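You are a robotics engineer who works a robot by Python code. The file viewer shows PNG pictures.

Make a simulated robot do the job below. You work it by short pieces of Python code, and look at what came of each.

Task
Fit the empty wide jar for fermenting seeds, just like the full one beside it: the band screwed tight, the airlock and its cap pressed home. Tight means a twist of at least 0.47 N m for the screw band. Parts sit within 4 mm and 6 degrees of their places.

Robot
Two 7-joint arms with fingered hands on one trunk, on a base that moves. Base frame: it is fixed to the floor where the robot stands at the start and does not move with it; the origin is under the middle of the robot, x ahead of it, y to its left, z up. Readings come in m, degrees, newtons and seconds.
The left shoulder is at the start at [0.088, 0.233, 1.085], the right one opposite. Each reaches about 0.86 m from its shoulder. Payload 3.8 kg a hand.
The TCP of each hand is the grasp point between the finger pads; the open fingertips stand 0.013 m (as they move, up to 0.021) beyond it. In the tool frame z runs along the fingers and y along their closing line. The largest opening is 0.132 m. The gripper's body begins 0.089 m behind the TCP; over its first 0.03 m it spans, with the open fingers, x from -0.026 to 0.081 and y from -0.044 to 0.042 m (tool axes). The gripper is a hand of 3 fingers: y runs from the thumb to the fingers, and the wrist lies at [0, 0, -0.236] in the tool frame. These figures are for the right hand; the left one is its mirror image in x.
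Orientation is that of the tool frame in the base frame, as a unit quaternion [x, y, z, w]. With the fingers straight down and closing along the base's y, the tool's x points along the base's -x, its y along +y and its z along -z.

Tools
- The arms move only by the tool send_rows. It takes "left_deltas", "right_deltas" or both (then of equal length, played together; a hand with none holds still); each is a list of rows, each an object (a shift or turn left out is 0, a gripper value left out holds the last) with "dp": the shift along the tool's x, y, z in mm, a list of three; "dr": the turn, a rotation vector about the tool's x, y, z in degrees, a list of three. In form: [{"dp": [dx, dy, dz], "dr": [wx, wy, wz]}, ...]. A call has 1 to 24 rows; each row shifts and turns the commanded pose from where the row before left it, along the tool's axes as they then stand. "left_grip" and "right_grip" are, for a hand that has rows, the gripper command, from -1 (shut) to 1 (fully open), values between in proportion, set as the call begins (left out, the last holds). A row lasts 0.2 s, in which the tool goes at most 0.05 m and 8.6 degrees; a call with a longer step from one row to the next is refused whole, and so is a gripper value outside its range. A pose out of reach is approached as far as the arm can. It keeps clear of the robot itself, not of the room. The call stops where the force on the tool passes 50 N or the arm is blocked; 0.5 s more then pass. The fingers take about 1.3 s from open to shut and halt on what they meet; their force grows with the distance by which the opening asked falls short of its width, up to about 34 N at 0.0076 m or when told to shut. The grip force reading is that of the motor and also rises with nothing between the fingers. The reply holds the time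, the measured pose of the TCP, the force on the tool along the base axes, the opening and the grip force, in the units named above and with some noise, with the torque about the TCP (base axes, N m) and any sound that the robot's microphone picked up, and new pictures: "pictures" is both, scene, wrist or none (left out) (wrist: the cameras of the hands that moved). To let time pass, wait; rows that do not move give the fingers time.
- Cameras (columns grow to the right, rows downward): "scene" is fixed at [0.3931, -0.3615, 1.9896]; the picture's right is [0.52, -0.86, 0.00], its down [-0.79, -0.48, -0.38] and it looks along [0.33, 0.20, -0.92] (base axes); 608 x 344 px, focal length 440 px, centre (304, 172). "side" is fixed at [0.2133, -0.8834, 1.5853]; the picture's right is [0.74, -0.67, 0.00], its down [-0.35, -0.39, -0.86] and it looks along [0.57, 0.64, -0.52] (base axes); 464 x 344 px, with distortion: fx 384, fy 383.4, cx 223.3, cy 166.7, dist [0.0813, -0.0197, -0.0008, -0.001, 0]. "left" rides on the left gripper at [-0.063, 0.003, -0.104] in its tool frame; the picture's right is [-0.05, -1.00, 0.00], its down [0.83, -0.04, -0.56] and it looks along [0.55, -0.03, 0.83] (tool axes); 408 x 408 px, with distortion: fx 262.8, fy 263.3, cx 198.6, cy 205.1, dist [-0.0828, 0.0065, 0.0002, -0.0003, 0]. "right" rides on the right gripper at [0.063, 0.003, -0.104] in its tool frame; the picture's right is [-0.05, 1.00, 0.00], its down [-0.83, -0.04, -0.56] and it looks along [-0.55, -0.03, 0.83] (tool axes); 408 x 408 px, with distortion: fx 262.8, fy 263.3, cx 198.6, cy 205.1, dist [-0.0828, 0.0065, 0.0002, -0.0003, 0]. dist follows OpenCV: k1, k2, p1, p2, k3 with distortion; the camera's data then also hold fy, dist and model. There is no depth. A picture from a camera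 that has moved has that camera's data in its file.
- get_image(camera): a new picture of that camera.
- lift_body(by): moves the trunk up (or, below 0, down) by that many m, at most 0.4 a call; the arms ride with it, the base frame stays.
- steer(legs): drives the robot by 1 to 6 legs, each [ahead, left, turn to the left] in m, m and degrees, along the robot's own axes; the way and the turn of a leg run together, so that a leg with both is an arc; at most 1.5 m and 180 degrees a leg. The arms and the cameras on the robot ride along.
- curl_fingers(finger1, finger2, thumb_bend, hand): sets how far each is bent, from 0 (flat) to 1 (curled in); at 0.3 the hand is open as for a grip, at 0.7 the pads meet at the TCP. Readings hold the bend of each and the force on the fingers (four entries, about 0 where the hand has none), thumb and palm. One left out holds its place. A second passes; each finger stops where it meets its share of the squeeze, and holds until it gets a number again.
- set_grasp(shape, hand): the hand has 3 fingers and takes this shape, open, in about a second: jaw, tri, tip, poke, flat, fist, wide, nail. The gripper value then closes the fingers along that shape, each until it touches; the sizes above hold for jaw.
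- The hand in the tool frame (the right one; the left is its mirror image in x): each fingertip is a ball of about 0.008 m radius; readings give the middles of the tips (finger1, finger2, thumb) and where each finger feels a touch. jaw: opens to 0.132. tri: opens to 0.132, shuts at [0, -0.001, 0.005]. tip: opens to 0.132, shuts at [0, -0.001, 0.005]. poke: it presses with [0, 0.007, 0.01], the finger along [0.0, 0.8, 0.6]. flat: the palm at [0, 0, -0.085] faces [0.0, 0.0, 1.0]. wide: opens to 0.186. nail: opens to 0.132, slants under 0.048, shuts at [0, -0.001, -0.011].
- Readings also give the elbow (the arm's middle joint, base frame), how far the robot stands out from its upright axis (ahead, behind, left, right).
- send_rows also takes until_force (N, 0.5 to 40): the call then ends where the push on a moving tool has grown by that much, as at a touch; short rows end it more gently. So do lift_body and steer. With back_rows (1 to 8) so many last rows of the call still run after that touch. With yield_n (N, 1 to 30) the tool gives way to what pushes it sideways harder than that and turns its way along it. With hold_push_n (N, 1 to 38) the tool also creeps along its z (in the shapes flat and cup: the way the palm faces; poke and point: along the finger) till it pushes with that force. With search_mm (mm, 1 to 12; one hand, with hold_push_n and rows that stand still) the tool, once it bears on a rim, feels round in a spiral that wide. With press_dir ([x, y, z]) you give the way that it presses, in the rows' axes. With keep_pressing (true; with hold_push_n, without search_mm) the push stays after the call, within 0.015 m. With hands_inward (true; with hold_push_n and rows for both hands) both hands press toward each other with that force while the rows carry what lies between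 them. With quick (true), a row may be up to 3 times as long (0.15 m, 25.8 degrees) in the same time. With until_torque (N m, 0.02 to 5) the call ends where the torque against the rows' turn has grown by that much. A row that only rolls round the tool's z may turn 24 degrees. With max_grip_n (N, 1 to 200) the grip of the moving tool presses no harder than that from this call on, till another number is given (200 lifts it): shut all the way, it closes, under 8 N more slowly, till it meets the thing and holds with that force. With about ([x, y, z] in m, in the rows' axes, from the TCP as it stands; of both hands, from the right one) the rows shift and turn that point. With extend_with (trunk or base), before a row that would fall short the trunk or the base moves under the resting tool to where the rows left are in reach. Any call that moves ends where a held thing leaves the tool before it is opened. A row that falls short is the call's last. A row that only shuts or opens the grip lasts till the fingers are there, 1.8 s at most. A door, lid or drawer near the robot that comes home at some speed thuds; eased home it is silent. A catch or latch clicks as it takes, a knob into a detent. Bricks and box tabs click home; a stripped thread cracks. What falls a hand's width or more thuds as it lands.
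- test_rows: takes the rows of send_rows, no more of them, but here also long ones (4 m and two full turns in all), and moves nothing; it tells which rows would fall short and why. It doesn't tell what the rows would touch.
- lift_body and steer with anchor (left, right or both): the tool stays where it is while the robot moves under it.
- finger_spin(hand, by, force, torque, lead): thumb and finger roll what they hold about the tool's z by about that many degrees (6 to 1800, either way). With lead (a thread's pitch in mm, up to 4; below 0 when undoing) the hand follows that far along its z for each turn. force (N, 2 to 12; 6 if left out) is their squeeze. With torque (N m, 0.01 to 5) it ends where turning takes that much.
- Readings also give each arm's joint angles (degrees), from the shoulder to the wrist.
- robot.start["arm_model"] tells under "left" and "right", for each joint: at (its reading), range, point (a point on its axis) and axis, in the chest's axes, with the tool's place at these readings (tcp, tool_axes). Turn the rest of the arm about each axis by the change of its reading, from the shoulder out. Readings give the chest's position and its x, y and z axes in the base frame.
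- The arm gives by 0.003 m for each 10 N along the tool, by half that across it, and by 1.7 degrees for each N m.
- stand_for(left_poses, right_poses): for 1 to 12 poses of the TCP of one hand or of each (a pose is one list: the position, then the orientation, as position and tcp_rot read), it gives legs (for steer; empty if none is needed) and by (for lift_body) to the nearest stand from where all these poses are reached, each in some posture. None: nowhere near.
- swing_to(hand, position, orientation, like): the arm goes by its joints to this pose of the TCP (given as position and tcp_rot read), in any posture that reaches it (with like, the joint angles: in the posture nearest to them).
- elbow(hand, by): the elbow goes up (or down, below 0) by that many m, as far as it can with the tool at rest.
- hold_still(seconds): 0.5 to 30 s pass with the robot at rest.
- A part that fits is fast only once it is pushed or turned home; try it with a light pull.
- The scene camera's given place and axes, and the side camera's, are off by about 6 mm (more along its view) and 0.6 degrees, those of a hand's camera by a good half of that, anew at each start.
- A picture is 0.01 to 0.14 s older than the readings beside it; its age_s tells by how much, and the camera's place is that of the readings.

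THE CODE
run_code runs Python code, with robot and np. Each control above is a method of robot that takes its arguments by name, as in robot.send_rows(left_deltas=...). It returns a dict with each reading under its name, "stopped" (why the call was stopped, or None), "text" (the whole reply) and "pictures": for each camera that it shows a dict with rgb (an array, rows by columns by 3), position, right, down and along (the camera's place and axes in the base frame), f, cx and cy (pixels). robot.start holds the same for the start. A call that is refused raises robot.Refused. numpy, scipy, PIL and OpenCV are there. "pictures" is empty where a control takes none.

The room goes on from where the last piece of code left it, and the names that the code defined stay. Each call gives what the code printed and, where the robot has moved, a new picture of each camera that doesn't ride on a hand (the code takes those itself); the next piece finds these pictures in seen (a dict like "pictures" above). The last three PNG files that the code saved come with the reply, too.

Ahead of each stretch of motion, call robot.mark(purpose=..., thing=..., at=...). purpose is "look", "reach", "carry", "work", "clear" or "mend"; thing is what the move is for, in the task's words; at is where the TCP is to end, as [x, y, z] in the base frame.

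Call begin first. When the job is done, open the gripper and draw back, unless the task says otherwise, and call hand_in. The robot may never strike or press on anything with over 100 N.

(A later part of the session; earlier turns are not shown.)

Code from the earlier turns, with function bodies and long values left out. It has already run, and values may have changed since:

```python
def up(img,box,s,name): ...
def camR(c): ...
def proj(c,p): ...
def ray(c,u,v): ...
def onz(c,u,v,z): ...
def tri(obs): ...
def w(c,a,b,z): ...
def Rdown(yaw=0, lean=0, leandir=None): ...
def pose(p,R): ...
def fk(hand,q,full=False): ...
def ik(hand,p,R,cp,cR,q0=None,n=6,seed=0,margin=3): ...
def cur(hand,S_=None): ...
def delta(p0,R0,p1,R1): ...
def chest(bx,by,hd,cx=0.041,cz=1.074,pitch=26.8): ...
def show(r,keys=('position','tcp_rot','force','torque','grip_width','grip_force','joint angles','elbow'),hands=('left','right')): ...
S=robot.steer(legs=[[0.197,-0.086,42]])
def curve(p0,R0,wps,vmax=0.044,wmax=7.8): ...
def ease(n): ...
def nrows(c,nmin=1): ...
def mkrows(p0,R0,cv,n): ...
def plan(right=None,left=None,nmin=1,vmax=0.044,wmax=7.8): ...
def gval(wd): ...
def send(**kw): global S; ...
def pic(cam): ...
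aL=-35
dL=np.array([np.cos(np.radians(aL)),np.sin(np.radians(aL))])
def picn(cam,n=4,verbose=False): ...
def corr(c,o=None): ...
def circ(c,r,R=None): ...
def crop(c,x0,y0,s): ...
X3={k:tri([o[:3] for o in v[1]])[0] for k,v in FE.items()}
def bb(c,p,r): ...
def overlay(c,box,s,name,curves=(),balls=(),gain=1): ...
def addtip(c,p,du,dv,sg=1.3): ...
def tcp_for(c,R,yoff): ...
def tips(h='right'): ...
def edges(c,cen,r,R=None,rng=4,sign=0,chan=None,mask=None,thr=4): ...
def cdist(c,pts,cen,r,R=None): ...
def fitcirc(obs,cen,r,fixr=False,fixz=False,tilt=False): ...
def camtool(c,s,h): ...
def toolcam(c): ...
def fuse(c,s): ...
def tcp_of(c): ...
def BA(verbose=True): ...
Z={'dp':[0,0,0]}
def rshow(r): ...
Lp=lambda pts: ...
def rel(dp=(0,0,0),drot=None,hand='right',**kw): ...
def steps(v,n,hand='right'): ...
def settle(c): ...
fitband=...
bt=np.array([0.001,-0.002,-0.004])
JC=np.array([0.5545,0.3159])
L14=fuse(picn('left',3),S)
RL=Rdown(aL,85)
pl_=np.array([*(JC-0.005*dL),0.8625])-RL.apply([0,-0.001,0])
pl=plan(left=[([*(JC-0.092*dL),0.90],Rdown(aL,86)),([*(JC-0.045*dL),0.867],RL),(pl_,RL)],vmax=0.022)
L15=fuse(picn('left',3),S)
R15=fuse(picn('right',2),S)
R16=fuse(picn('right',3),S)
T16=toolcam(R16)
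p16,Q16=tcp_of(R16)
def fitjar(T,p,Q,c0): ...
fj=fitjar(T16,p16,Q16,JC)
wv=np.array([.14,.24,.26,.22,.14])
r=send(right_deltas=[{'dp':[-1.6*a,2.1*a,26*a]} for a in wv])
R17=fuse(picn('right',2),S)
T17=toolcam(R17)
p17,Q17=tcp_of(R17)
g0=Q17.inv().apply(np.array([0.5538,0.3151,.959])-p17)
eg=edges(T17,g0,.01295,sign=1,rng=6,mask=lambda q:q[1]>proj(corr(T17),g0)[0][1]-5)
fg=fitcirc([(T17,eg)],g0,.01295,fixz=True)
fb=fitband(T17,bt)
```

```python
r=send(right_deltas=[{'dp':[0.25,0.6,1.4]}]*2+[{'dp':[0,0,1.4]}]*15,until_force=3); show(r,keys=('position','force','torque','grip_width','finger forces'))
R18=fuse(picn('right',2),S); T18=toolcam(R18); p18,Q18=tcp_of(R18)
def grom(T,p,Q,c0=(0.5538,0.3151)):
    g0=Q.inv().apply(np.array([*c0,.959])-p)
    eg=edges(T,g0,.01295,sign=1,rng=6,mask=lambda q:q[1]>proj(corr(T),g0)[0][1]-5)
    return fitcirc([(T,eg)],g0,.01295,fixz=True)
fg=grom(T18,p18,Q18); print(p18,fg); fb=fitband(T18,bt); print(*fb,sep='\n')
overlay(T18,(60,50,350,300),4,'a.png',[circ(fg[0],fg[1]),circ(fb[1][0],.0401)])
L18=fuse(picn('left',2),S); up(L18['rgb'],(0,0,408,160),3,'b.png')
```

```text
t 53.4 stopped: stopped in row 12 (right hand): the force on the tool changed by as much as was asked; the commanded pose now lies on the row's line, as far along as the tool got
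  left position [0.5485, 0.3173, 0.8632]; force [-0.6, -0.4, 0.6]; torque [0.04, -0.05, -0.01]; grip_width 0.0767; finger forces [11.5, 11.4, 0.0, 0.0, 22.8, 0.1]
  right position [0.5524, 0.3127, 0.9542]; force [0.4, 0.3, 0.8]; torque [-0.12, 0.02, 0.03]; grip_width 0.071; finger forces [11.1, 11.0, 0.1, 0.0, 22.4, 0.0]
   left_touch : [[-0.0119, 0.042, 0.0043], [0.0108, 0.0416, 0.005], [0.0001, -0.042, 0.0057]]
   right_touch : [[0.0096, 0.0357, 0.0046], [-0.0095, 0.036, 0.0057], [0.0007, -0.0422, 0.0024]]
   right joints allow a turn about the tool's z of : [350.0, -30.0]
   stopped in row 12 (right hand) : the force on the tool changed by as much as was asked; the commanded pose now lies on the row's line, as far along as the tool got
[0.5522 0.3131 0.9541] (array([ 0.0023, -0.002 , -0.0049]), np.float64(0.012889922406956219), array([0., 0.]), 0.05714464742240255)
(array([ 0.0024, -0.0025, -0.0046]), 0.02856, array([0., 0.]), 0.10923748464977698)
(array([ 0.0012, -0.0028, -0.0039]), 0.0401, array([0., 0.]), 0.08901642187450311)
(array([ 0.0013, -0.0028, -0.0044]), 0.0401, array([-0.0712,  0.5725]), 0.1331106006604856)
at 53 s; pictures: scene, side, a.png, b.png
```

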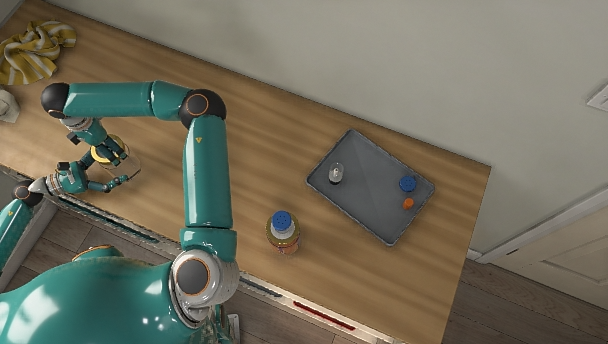

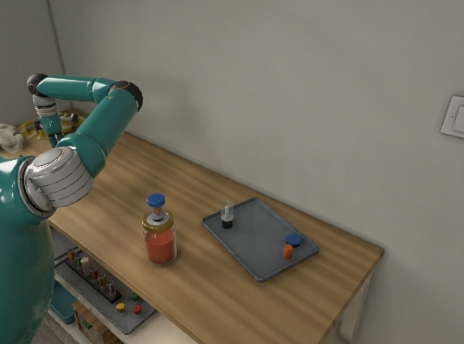

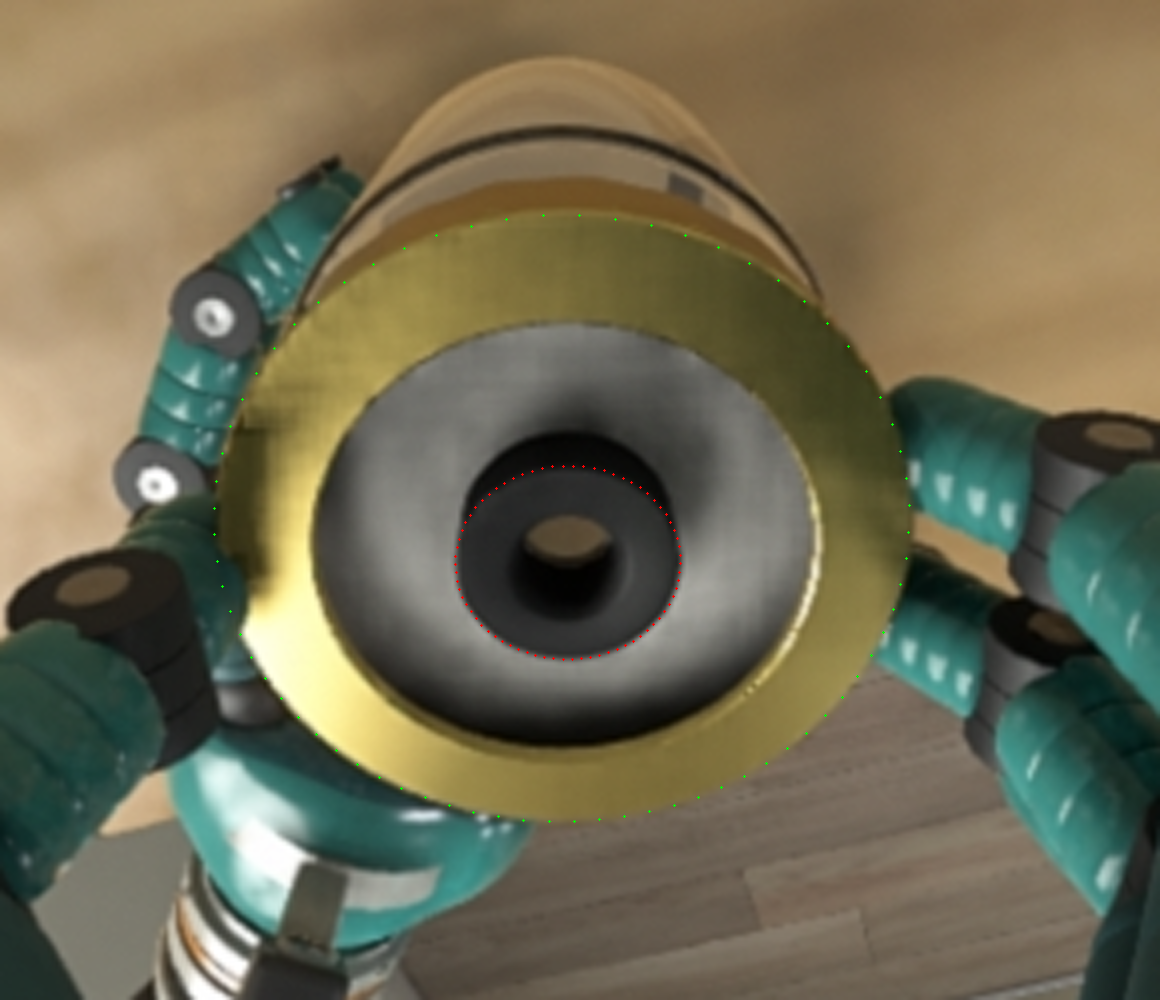

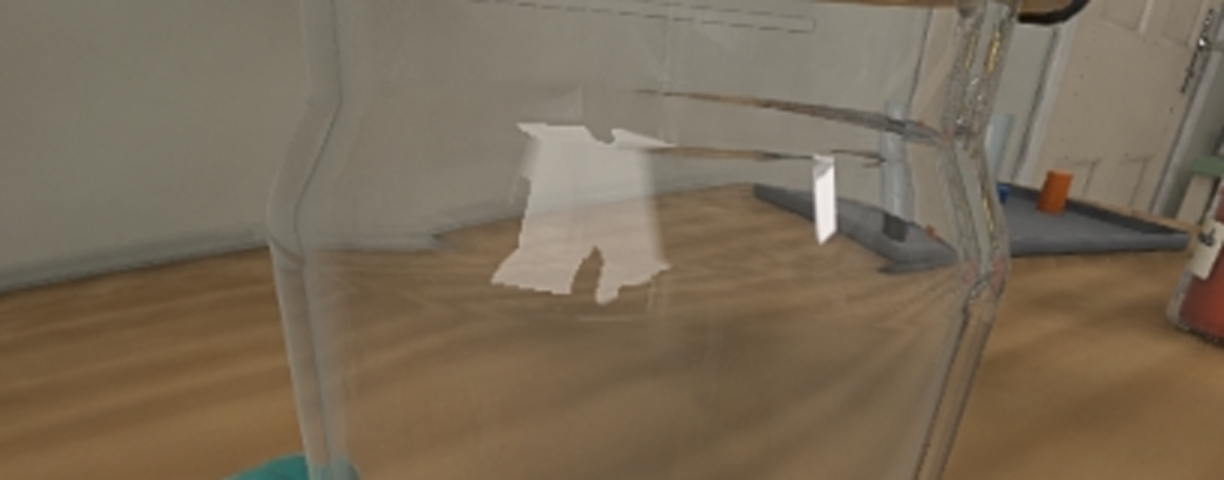

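```python
def yaw(hand='right'):
    p,R=cur(hand); x=-R.apply([1,0,0]); return float(np.degrees(np.arctan2(x[1],x[0])))
def both(r): show(r,keys=('position','force','torque','grip_width','finger forces')); print('yaw',round(yaw(),1),'j7',r['right_joint angles'][6])
ab=[0.0017,-0.0025,0.0]
robot.mark(purpose='work',thing='screw band (screw it tight)',at=[0.556,0.316,0.949])
rows=[{'dr':[0,0,a]} for a in [4,8]+[12]*12]
try:
    r=send(right_deltas=rows,about=ab,hold_push_n=4,until_torque=0.25)
except robot.Refused as e:
    print('refused',e); r=send(right_deltas=[{'dr':[0,0,a]} for a in [4]+[8]*19],about=ab,hold_push_n=4,until_torque=0.25)
both(r)
R19=fuse(picn('right',2),S); T19=toolcam(R19); p19,Q19=tcp_of(R19)
fg=grom(T19,p19,Q19); print(p19,fg)
overlay(T19,(60,50,350,300),4,'a.png',[circ(fg[0],fg[1]),circ(fb[1][0],.0401)])
L19=fuse(picn('left',2),S); up(L19['rgb'],(0,0,408,160),3,'b.png')
```

```text
t 56.8 stopped: None
  left position [0.5489, 0.3175, 0.8632]; force [2.5, 1.4, -0.5]; torque [-0.08, 0.07, -0.04]; grip_width 0.0767; finger forces [12.2, 12.1, 0.0, 0.1, 22.1, 0.0]
  right position [0.5543, 0.3177, 0.9526]; force [-2.6, -1.2, 2.4]; torque [0.11, 0.07, 0.04]; grip_width 0.0709; finger forces [11.9, 10.8, 0.0, 0.0, 22.7, 0.1]
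   left_touch : [[-0.0112, 0.0418, 0.0035], [0.0102, 0.0427, 0.0061], [0.0001, -0.0411, 0.004]]
   right_touch : [[0.0105, 0.0375, 0.0052], [-0.01, 0.0355, 0.0059], [-0.0002, -0.042, 0.0031]]
   right joints allow a turn about the tool's z of : [160.0, -180.0]
yaw 15.7 j7 13.5
[0.5543 0.3183 0.9525] (array([ 0.0009, -0.0031, -0.0065]), np.float64(0.013060449487443912), array([0., 0.]), 0.057919386223813596)
at 57 s; pictures: scene, side, a.png, b.png
```

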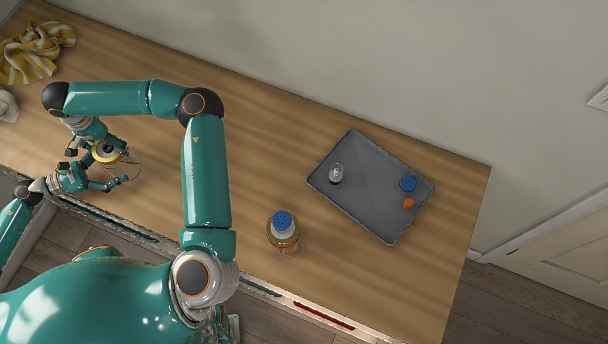

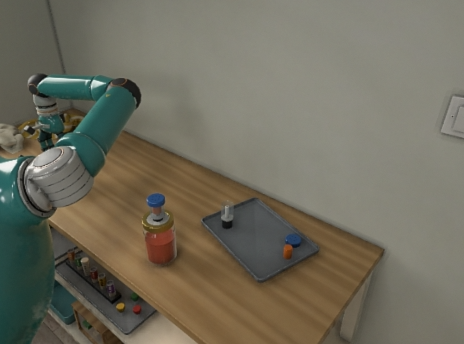

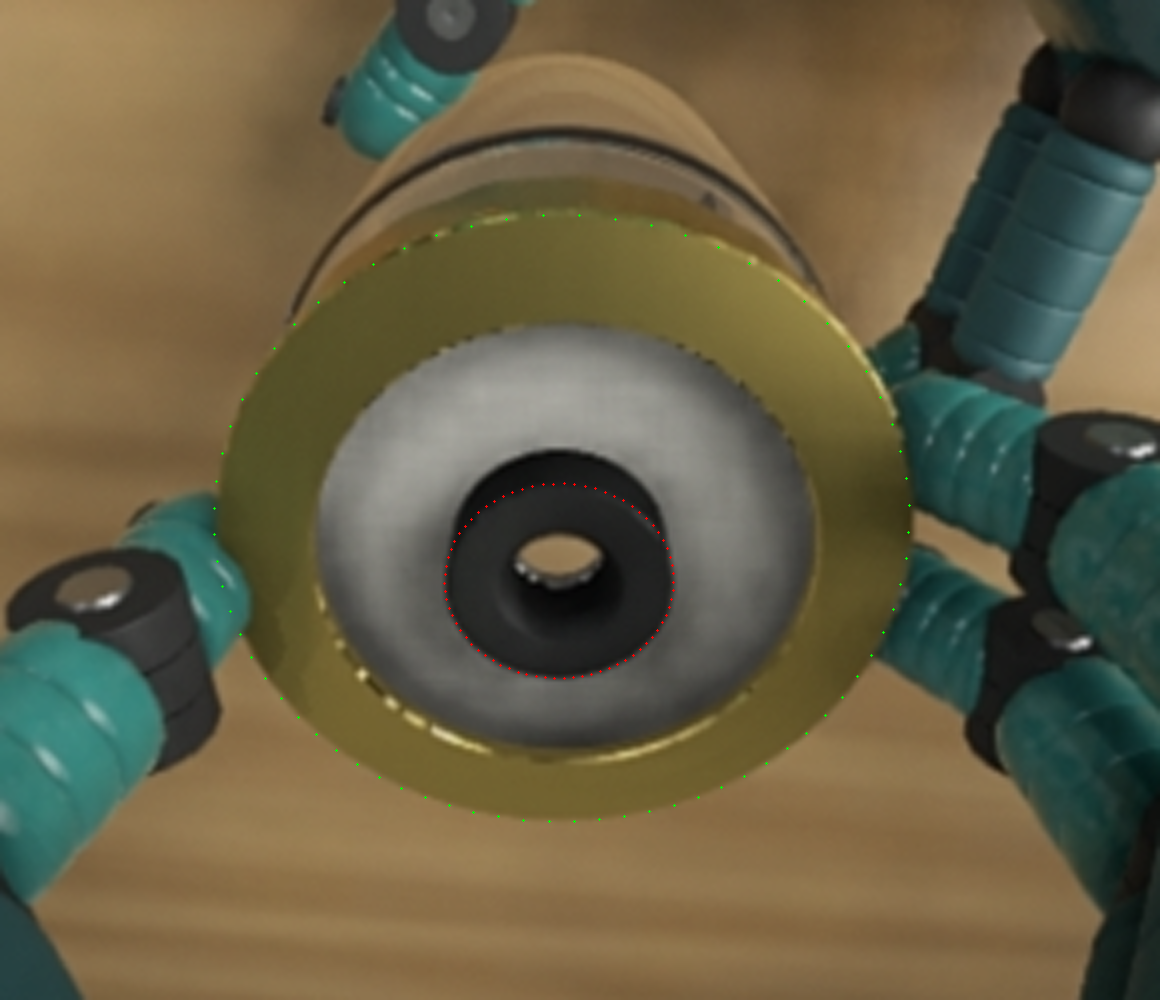

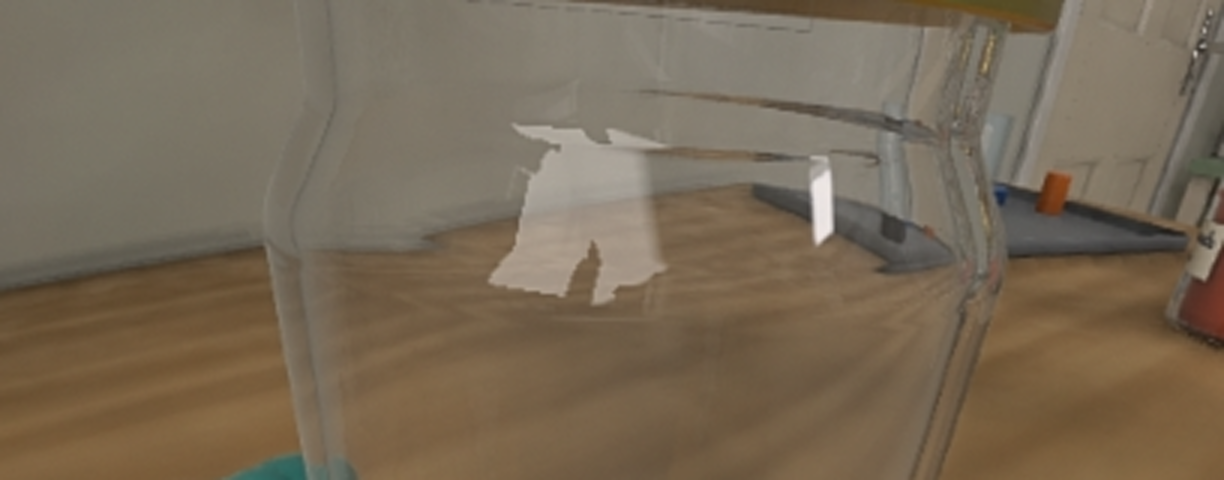

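```python
ab=[0.0013,-0.0027,0.0]
r=send(right_deltas=[{'dr':[0,0,a]} for a in [4]+[8]*17+[5,3]],about=ab,hold_push_n=4,until_torque=0.25)
both(r)
R20=fuse(picn('right',2),S); T20=toolcam(R20); p20,Q20=tcp_of(R20)
fg=grom(T20,p20,Q20); print(p20,fg)
overlay(T20,(60,50,350,300),4,'a.png',[circ(fg[0],fg[1]),circ(fb[1][0],.0401)])
L20=fuse(picn('left',2),S); up(L20['rgb'],(0,0,408,160),3,'b.png')
```

```text
t 61.1 stopped: None
  left position [0.5487, 0.3183, 0.8627]; force [2.7, -1.1, 0.9]; torque [0.03, 0.04, -0.05]; grip_width 0.0767; finger forces [11.7, 11.8, 0.0, 0.0, 22.6, 0.0]
  right position [0.5562, 0.311, 0.9497]; force [-2.2, 0.8, 2.7]; torque [-0.04, -0.03, 0.06]; grip_width 0.0708; finger forces [11.1, 10.9, 0.1, 0.0, 23.6, 0.0]
   left_touch : [[-0.0109, 0.0422, 0.0037], [0.0117, 0.043, 0.006], [0.0008, -0.041, 0.0053]]
   right_touch : [[0.0094, 0.0358, 0.0051], [-0.0098, 0.0357, 0.0059], [0.0005, -0.0428, 0.0022]]
   right joints allow a turn about the tool's z of : [10.0, -330.0]
yaw -131.8 j7 161.0
[0.5566 0.3118 0.95  ] (array([ 0.0016, -0.0017, -0.009 ]), np.float64(0.012963302912593448), array([0., 0.]), 0.04630882522642593)
at 61 s; pictures: scene, side, a.png, b.png
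```

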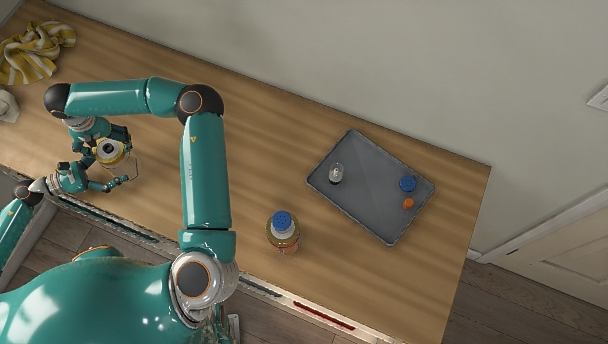

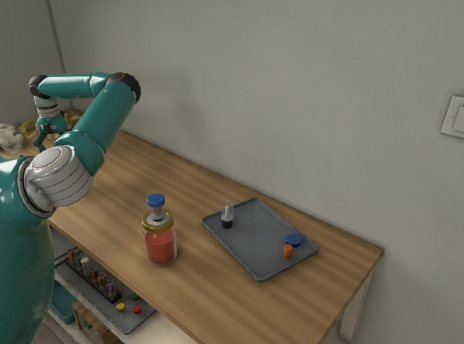

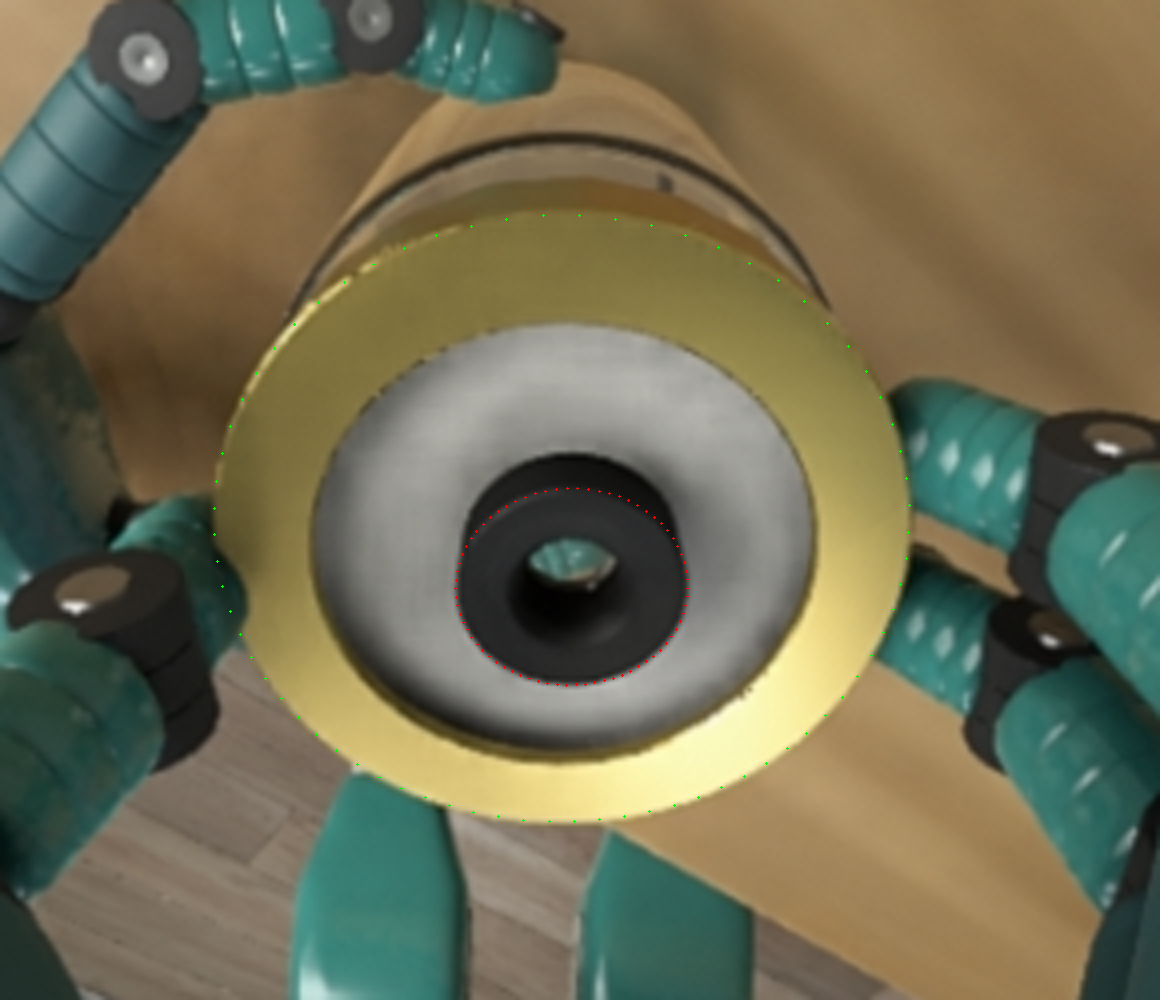

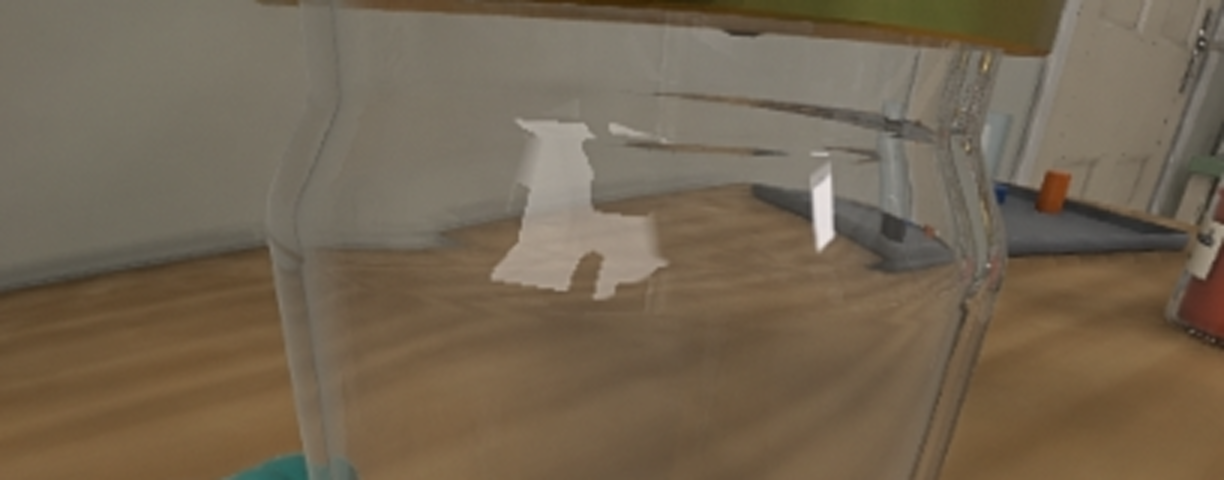

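```python
robot.mark(purpose='work',thing='screw band (new grip, screw it tight)',at=[0.5535,0.316,0.949])
r=send(right_deltas=[Z],right_grip=gval(0.098)); both(r)
r=send(right_deltas=[{'dr':[0,0,-a]} for a in [8,16,22,22,22,22,22,22,16,8]],about=[0.0013,-0.0022,0]); both(r)
R21=fuse(picn('right',2),S); T21=toolcam(R21); p21,Q21=tcp_of(R21)
fg=grom(T21,p21,Q21); print(p21,fg); fb=fitband(T21,np.array([.001,-.002,-.004])); print(*fb,sep='\n')
overlay(T21,(40,50,370,300),3.5,'a.png',[circ(fg[0],fg[1]),circ(fb[1][0],.0401)])
```

```text
t 62.5 stopped: None
  left position [0.5485, 0.3186, 0.8625]; force [1.3, -1.4, 0.0]; torque [0.0, 0.01, 0.0]; grip_width 0.0767; finger forces [11.4, 11.6, 0.1, 0.0, 22.9, 0.0]
  right position [0.557, 0.3107, 0.9505]; force [-0.4, 0.1, 1.0]; torque [0.0, 0.01, -0.01]; grip_width 0.0967; finger forces [0.0, 0.0, 0.0, 0.1, 0.1, 0.1]
   left_mean force : [1.39, -0.88, 0.12]
   left_touch : [[-0.0114, 0.0422, 0.0041], [0.0108, 0.0427, 0.0056], [0.0004, -0.0414, 0.0053]]
   right_mean force : [-0.89, 0.6, 0.76]
   right joints allow a turn about the tool's z of : [10.0, -330.0]
yaw -131.7 j7 161.0
t 65.0 stopped: None
  left position [0.549, 0.3171, 0.8626]; force [1.4, 1.4, -0.3]; torque [0.05, 0.03, -0.01]; grip_width 0.0767; finger forces [11.8, 12.1, 0.0, 0.0, 22.4, 0.0]
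  right position [0.5549, 0.3156, 0.9497]; force [-0.5, -0.4, 0.0]; torque [0.01, 0.03, -0.03]; grip_width 0.0968; finger forces [0.1, 0.0, 0.0, 0.0, 0.1, 0.0]
   left_touch : [[-0.0104, 0.0414, 0.0042], [0.0114, 0.0418, 0.0047], [0.0002, -0.0412, 0.0048]]
   right joints allow a turn about the tool's z of : [190.0, -150.0]
yaw 48.3 j7 -18.2
[0.5554 0.3164 0.9495] (array([ 0.0014, -0.0012, -0.0095]), np.float64(0.013065069310870602), array([0., 0.]), 0.05548496600031784)
(array([ 0.0029, -0.0004, -0.0058]), 0.02856, array([0., 0.]), 0.04908114522541635)
(array([ 0.0018,  0.    , -0.0051]), 0.0401, array([0., 0.]), 0.18438644610512459)
(array([ 0.0015, -0.0002, -0.0041]), 0.0401, array([ 0.3305, -1.4098]), 0.17568291234163838)
at 65 s; pictures: scene, side, a.png
```

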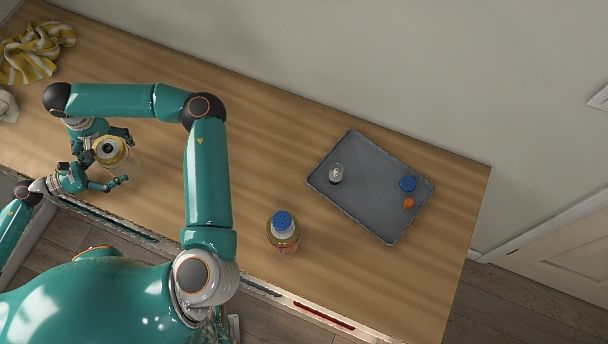

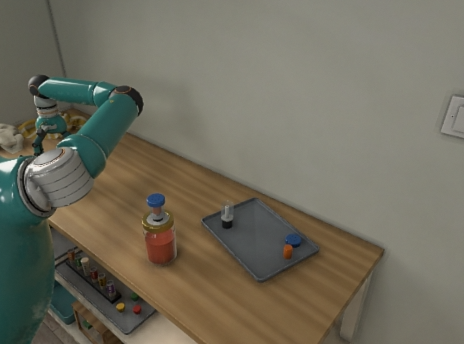

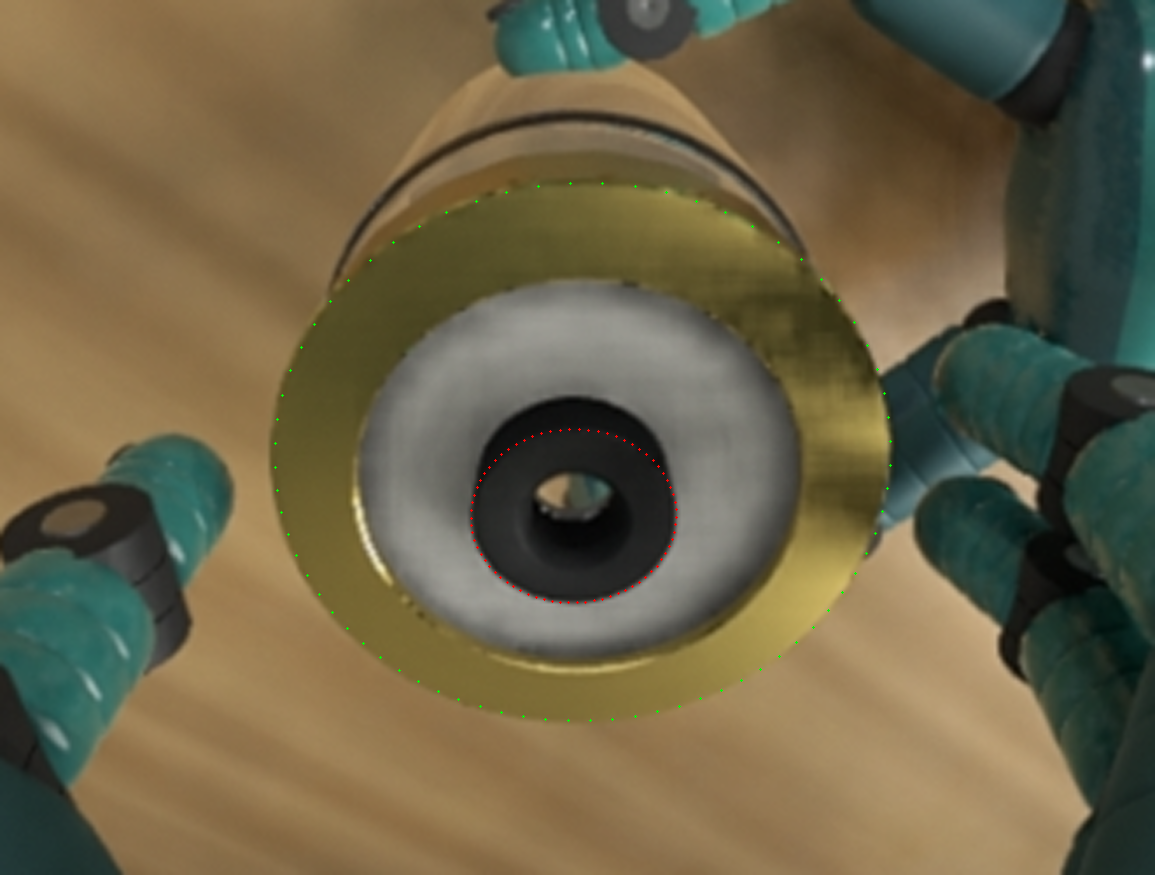

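```python
r=send(right_deltas=[{'dp':[1.2,0,0]},Z,Z,Z,Z,Z,Z],right_grip=-1,max_grip_n=28); both(r)
ab=[0.0004,-0.0002,0]
r=send(right_deltas=[{'dr':[0,0,a]} for a in [3]+[7]*23],about=ab,hold_push_n=3,until_torque=0.2); both(r)
R22=fuse(picn('right',2),S); up(R22['rgb'],(40,50,370,300),3.5,'a.png')
L22=fuse(picn('left',2),S); up(L22['rgb'],(0,0,408,160),3,'b.png')
```

```text
t 67.2 stopped: None
  left position [0.549, 0.3167, 0.8627]; force [0.8, -0.5, -0.2]; torque [0.02, -0.01, 0.0]; grip_width 0.0767; finger forces [11.3, 11.5, 0.0, 0.0, 22.9, 0.0]
  right position [0.5543, 0.3172, 0.9485]; force [-1.1, 0.3, -0.3]; torque [0.02, 0.05, 0.0]; grip_width 0.0706; finger forces [14.3, 13.8, 0.1, 0.1, 27.3, 0.0]
   left_mean force : [0.61, 0.29, 0.2]
   left_touch : [[-0.0108, 0.0422, 0.0031], [0.0108, 0.0416, 0.005], [-0.0001, -0.0409, 0.0049]]
   right_mean force : [-0.3, -0.32, -0.12]
   right_touch : [[0.0094, 0.0378, 0.0051], [-0.0107, 0.0381, 0.0056], [0.0, -0.0394, 0.0043]]
   right joints allow a turn about the tool's z of : [190.0, -150.0]
yaw 48.1 j7 -17.8
t 72.7 stopped: stopped in row 24 (right hand): the torque grew by the amount asked; the commanded pose is now the measured one
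  left position [0.5485, 0.317, 0.8627]; force [-0.3, 1.2, 0.3]; torque [0.0, -0.01, 0.02]; grip_width 0.0766; finger forces [11.7, 12.2, 0.0, 0.1, 22.8, 0.0]
  right position [0.5535, 0.3147, 0.9457]; force [0.3, 0.0, 0.4]; torque [-0.01, -0.02, 0.0]; grip_width 0.0705; finger forces [14.9, 14.6, 0.1, 0.0, 28.5, 0.1]
   left_touch : [[-0.0114, 0.0425, 0.0049], [0.0112, 0.0428, 0.0051], [0.0007, -0.0408, 0.0047]]
   right_touch : [[0.0102, 0.0378, 0.0053], [-0.0096, 0.0384, 0.0046], [0.0, -0.0397, 0.0043]]
   right joints allow a turn about the tool's z of : [30.0, -310.0]
   stopped in row 24 (right hand) : the torque grew by the amount asked; the commanded pose is now the measured one
yaw -112.2 j7 142.7
at 73 s; pictures: scene, side, a.png, b.png
```

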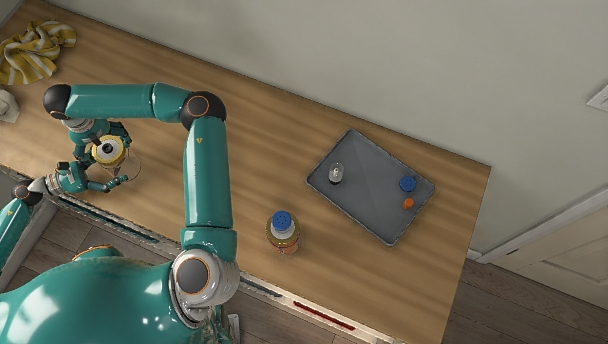

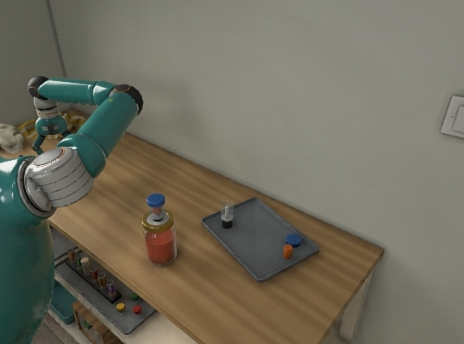

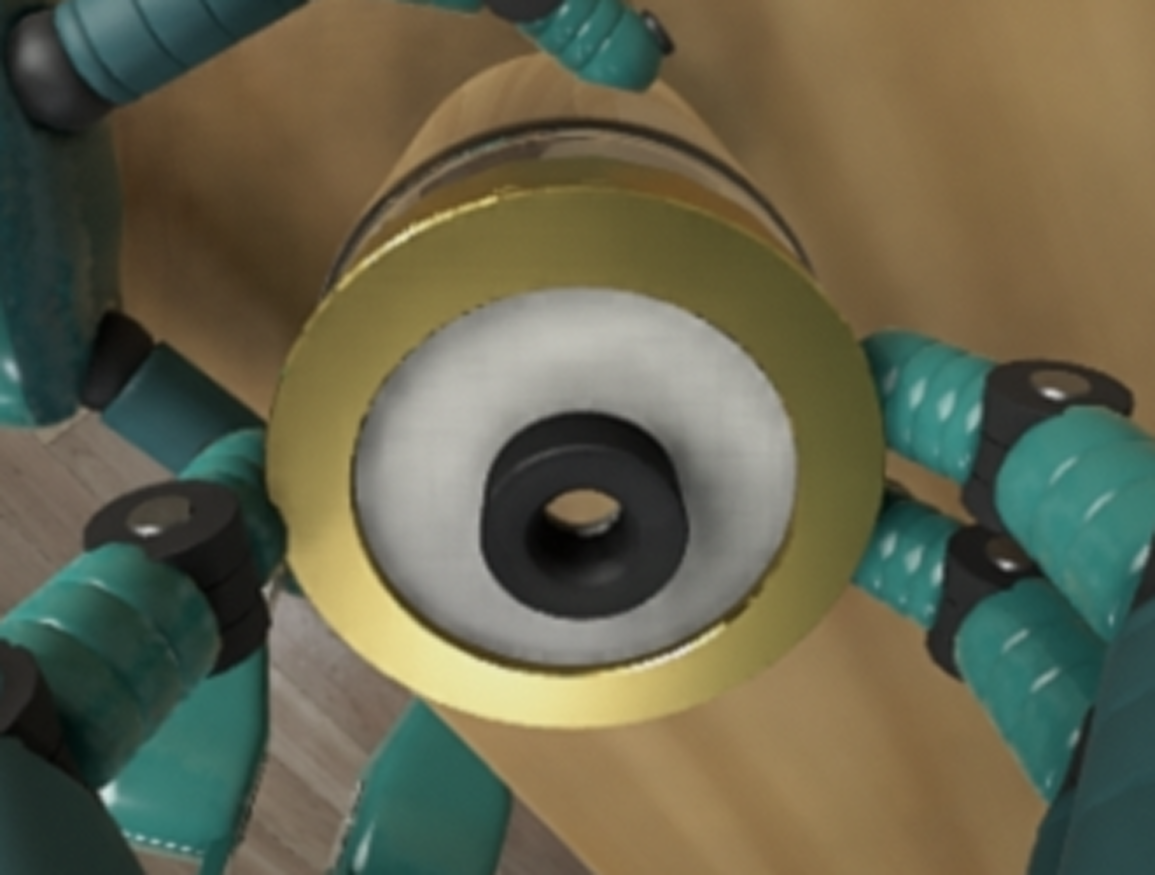

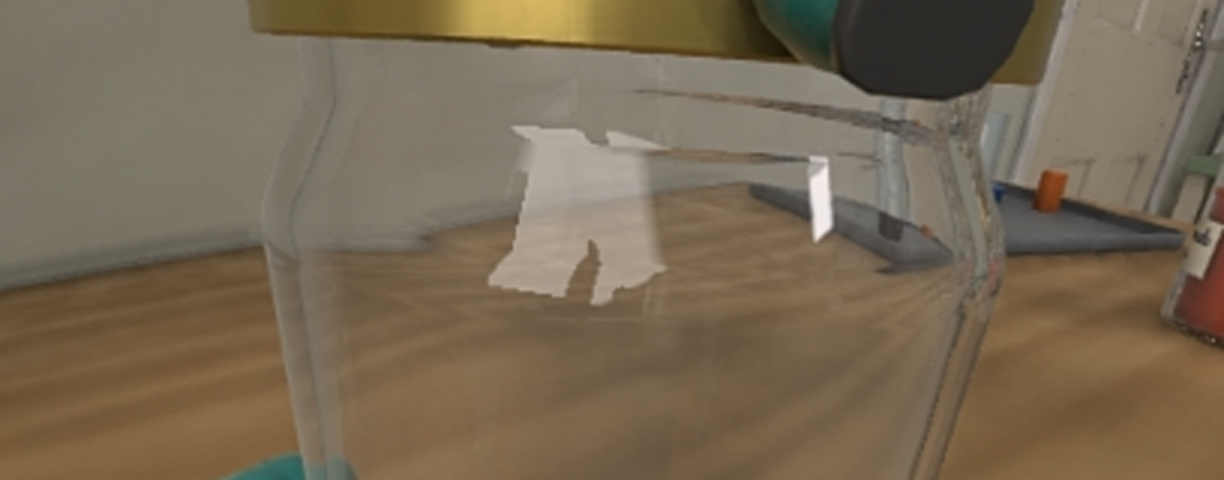

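```python
tot=0
for k in range(6):
    tz=S['right_torque'][2]
    if tz>=0.58 or S['right_joint angles'][6]>167: break
    stp=1.25 if tz<0.4 else 0.75
    r=send(right_deltas=[{'dr':[0,0,stp]}]*4,about=ab,until_torque=max(0.15,0.72-tz))
    print(round(yaw(),1),'j7',r['right_joint angles'][6],'TR',r['right_torque'],'TL',r['left_torque'],'F',r['right_force'],'z',r['right_position'][2],r['stopped'],[ (k_,r[k_]) for k_ in r if 'sound' in k_ or 'heard' in k_])
    if r['stopped']: break
print(r['text'])
```

```text
-116.1 j7 146.6 TR [0.03, 0.01, 0.61] TL [-0.03, 0.08, -0.55] F [-0.4, -1.6, 0.8] z 0.9464 None []
time_s: 73.7
left_position: [0.5482, 0.3192, 0.8637]
left_tcp_rot: [0.228, 0.701, -0.21, 0.642]
left_force: [-0.2, 1.1, 0.4]
left_torque: [-0.03, 0.08, -0.55]
left_grip_width: 0.0767
left_grip_force: 25.3
left_shape: jaw
left_bend: [0.46, 0.46, 0.48]
left_finger forces: [13.0, 11.8, 0.1, 0.0, 24.2, 0.0]
left_fingertips: [[-0.0124, 0.0475, 0.0053], [0.013, 0.0483, 0.0054], [-0.0001, -0.0467, 0.0035]]
left_touch: [[-0.0113, 0.043, 0.0046], [0.0102, 0.0426, 0.0057], [0.0, -0.0412, 0.0052]]
left_joint angles: [32.7, 35.2, -21.0, 101.1, -68.5, 46.5, -163.2]
left_elbow: [0.068, 0.3979, 0.8627]
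right_position: [0.5535, 0.3146, 0.9464]
right_tcp_rot: [0.849, 0.529, 0.002, 0.003]
right_force: [-0.4, -1.6, 0.8]
right_torque: [0.03, 0.01, 0.61]
right_grip_width: 0.0705
right_grip_force: 28.4
right_shape: jaw
right_bend: [0.49, 0.49, 0.48]
right_finger forces: [15.5, 13.8, 0.0, 0.0, 28.7, 0.0]
right_fingertips: [[0.0125, 0.0434, 0.0054], [-0.0119, 0.0433, 0.0049], [0.0001, -0.0465, 0.0046]]
right_touch: [[0.0101, 0.0382, 0.004], [-0.0098, 0.0386, 0.0054], [0.0003, -0.0405, 0.0044]]
right_joint angles: [113.8, 36.2, -77.7, 90.7, 98.2, -88.2, 146.6]
right_elbow: [0.6787, 0.0417, 1.189]
right joints allow a turn about the tool's z of: [20.0, -320.0]
trunk travel left (down, up): [-0.427, 0.054]
robot x, y, heading: [0.2097, -0.0096, 41.4]
stands out: [0.559, 0.28, 0.478, 0.327]
chest position: [0.2263, 0.0043, 1.132]
chest axes: [[0.7042, 0.6258, -0.3354], [-0.6643, 0.7475, -0.0001], [0.2507, 0.2229, 0.9421]]
at 74 s; pictures: scene, side
```

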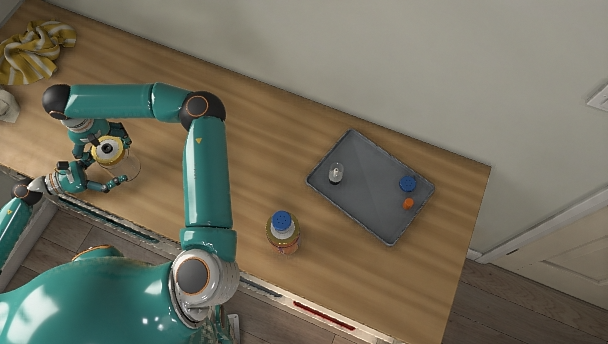

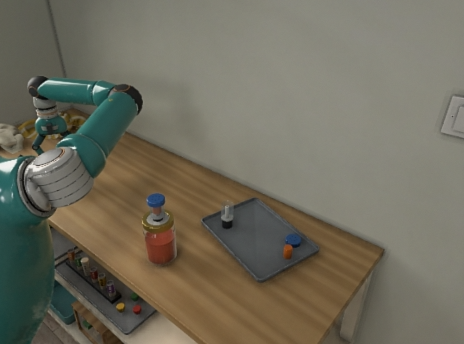

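```python
r=send(right_deltas=[{'dr':[0,0,0.6]}]*2+[Z,Z],about=ab,until_torque=0.25)
show(r,keys=('position','force','torque')); print(yaw())
```

```text
t 74.5 stopped: None
  left position [0.5482, 0.3191, 0.8636]; force [-0.6, 2.4, 0.2]; torque [-0.03, 0.06, -0.6]
  right position [0.5536, 0.3145, 0.9463]; force [-1.5, -1.1, -0.2]; torque [0.03, 0.02, 0.6]
   left_mean force : [-0.44, 1.61, 0.52]
   left_touch : [[-0.011, 0.0432, 0.0043], [0.0107, 0.0431, 0.0063], [0.0004, -0.0405, 0.0053]]
   right_mean force : [-0.27, -1.8, 0.35]
   right_touch : [[0.0098, 0.0376, 0.0046], [-0.0104, 0.0382, 0.0048], [0.0003, -0.04, 0.0044]]
   right joints allow a turn about the tool's z of : [20.0, -320.0]
-117.07030271299402
at 75 s; pictures: scene, side
```

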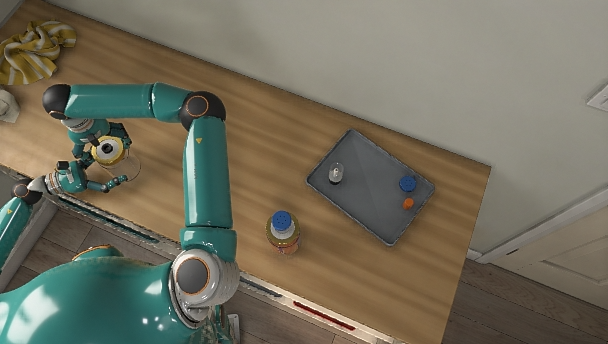

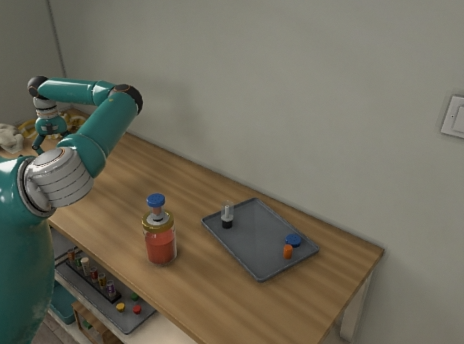

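```python
robot.mark(purpose='clear',thing='screw band and jar',at=[0.5536,0.3145,0.985])
r=send(right_deltas=[Z],right_grip=gval(0.098)); show(r,keys=('position','force','torque','grip_width'))
r=send(right_deltas=[{'dp':[0,0,-d]} for d in (4,9,12,10,5)],left_deltas=[Z]*5,left_grip=gval(0.115)); show(r,keys=('position','force','torque','grip_width'))
R23=fuse(picn('right',2),S); settle(R23)
AL=np.array([0.8286,-0.2093]); Rg=Rdown(-15)
pa=tcp_for([*AL,0.95],Rg,0.0005)
p0,_=cur('right')
Lview=([*(JC-0.112*dL),0.998],Rdown(aL,90))
pl=plan(right=[(p0+[0.025,-0.03,0.035],Rdown(-105)),([0.75,0.02,1.04],Rdown(-55)),(pa+[-0.004,0.012,0.035],Rdown(-18)),(pa,Rg)],
        left=[([*(JC-0.06*dL),0.868],RL),([*(JC-0.105*dL),0.91],Rdown(aL,87)),Lview])
print(len(pl['right_deltas']),robot.test_rows(**pl)['text'])
robot.mark(purpose='reach',thing='airlock body',at=list(map(float,pa)))
r=send(**pl,right_grip=gval(0.07),left_grip=1); show(r); print(pa)
R24=fuse(picn('right',3),S); L24=fuse(picn('left',3),S)
overlay(R24,(100,60,310,270),5,'a.png',[circ(X3['airfloor'],.019),circ(X3['tube'],.0055),circ([*AL,.908],.019)])
overlay(L24,(130,100,300,240),6,'b.png',[circ([*JC,.951],.0401),circ([*JC,.959],.013),circ([*JC,.934],.0408)])
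```

```text
t 76.7 stopped: None
  left position [0.5487, 0.3184, 0.8639]; force [0.1, 0.4, 0.2]; torque [0.07, 0.01, -0.03]; grip_width 0.0765
  right position [0.5533, 0.3154, 0.9449]; force [0.7, -0.6, -0.2]; torque [-0.01, 0.01, -0.06]; grip_width 0.0958
   left_mean force : [-0.08, 0.14, -0.09]
   left_touch : [[-0.0115, 0.0423, 0.0042], [0.0105, 0.0432, 0.0068], [0.0, -0.0402, 0.0047]]
   right_mean force : [0.01, -0.37, -0.19]
   right joints allow a turn about the tool's z of : [20.0, -320.0]
t 78.2 stopped: None
  left position [0.5485, 0.3186, 0.8638]; force [0.2, 0.4, 0.6]; torque [-0.01, 0.01, 0.03]; grip_width 0.1146
  right position [0.5542, 0.3146, 0.9855]; force [-0.3, -0.4, 0.9]; torque [0.02, -0.01, 0.04]; grip_width 0.0958
   left joints allow a turn about the tool's z of : [10.0, -360.0]
   right joints allow a turn about the tool's z of : [20.0, -320.0]
18 every row is in reach
left fingertips at the last pose, as now bent (base frame): [[0.505, 0.43, 1.009], [0.505, 0.43, 0.985], [0.428, 0.323, 0.997]]
right fingertips at the last pose, as now bent (base frame): [[0.829, -0.153, 0.944], [0.852, -0.159, 0.944], [0.811, -0.267, 0.945]]
t 82.3 stopped: None
  left position [0.4627, 0.3802, 0.9976]; tcp_rot [0.211, 0.677, -0.211, 0.673]; force [0.5, -0.3, 0.7]; torque [0.0, 0.04, -0.01]; grip_width 0.131; grip_force 0.0; joint angles [26.3, 49.2, -2.4, 115.6, -55.6, 50.4, -152.6]; elbow [-0.0039, 0.4316, 0.9136]
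  right position [0.8248, -0.209, 0.9497]; tcp_rot [0.134, 0.991, 0.0, -0.002]; force [0.9, -1.0, -0.3]; torque [0.02, 0.03, 0.0]; grip_width 0.0699; grip_force 0.2; joint angles [86.8, 124.4, -81.8, 107.1, 109.4, -74.9, -31.4]; elbow [0.5954, -0.3896, 1.2522]
   left joints allow a turn about the tool's z of : [30.0, -360.0]
   right joints allow a turn about the tool's z of : [200.0, -140.0]
[ 0.8285 -0.2098  0.95  ]
at 82 s; pictures: scene, side, a.png, b.png
```

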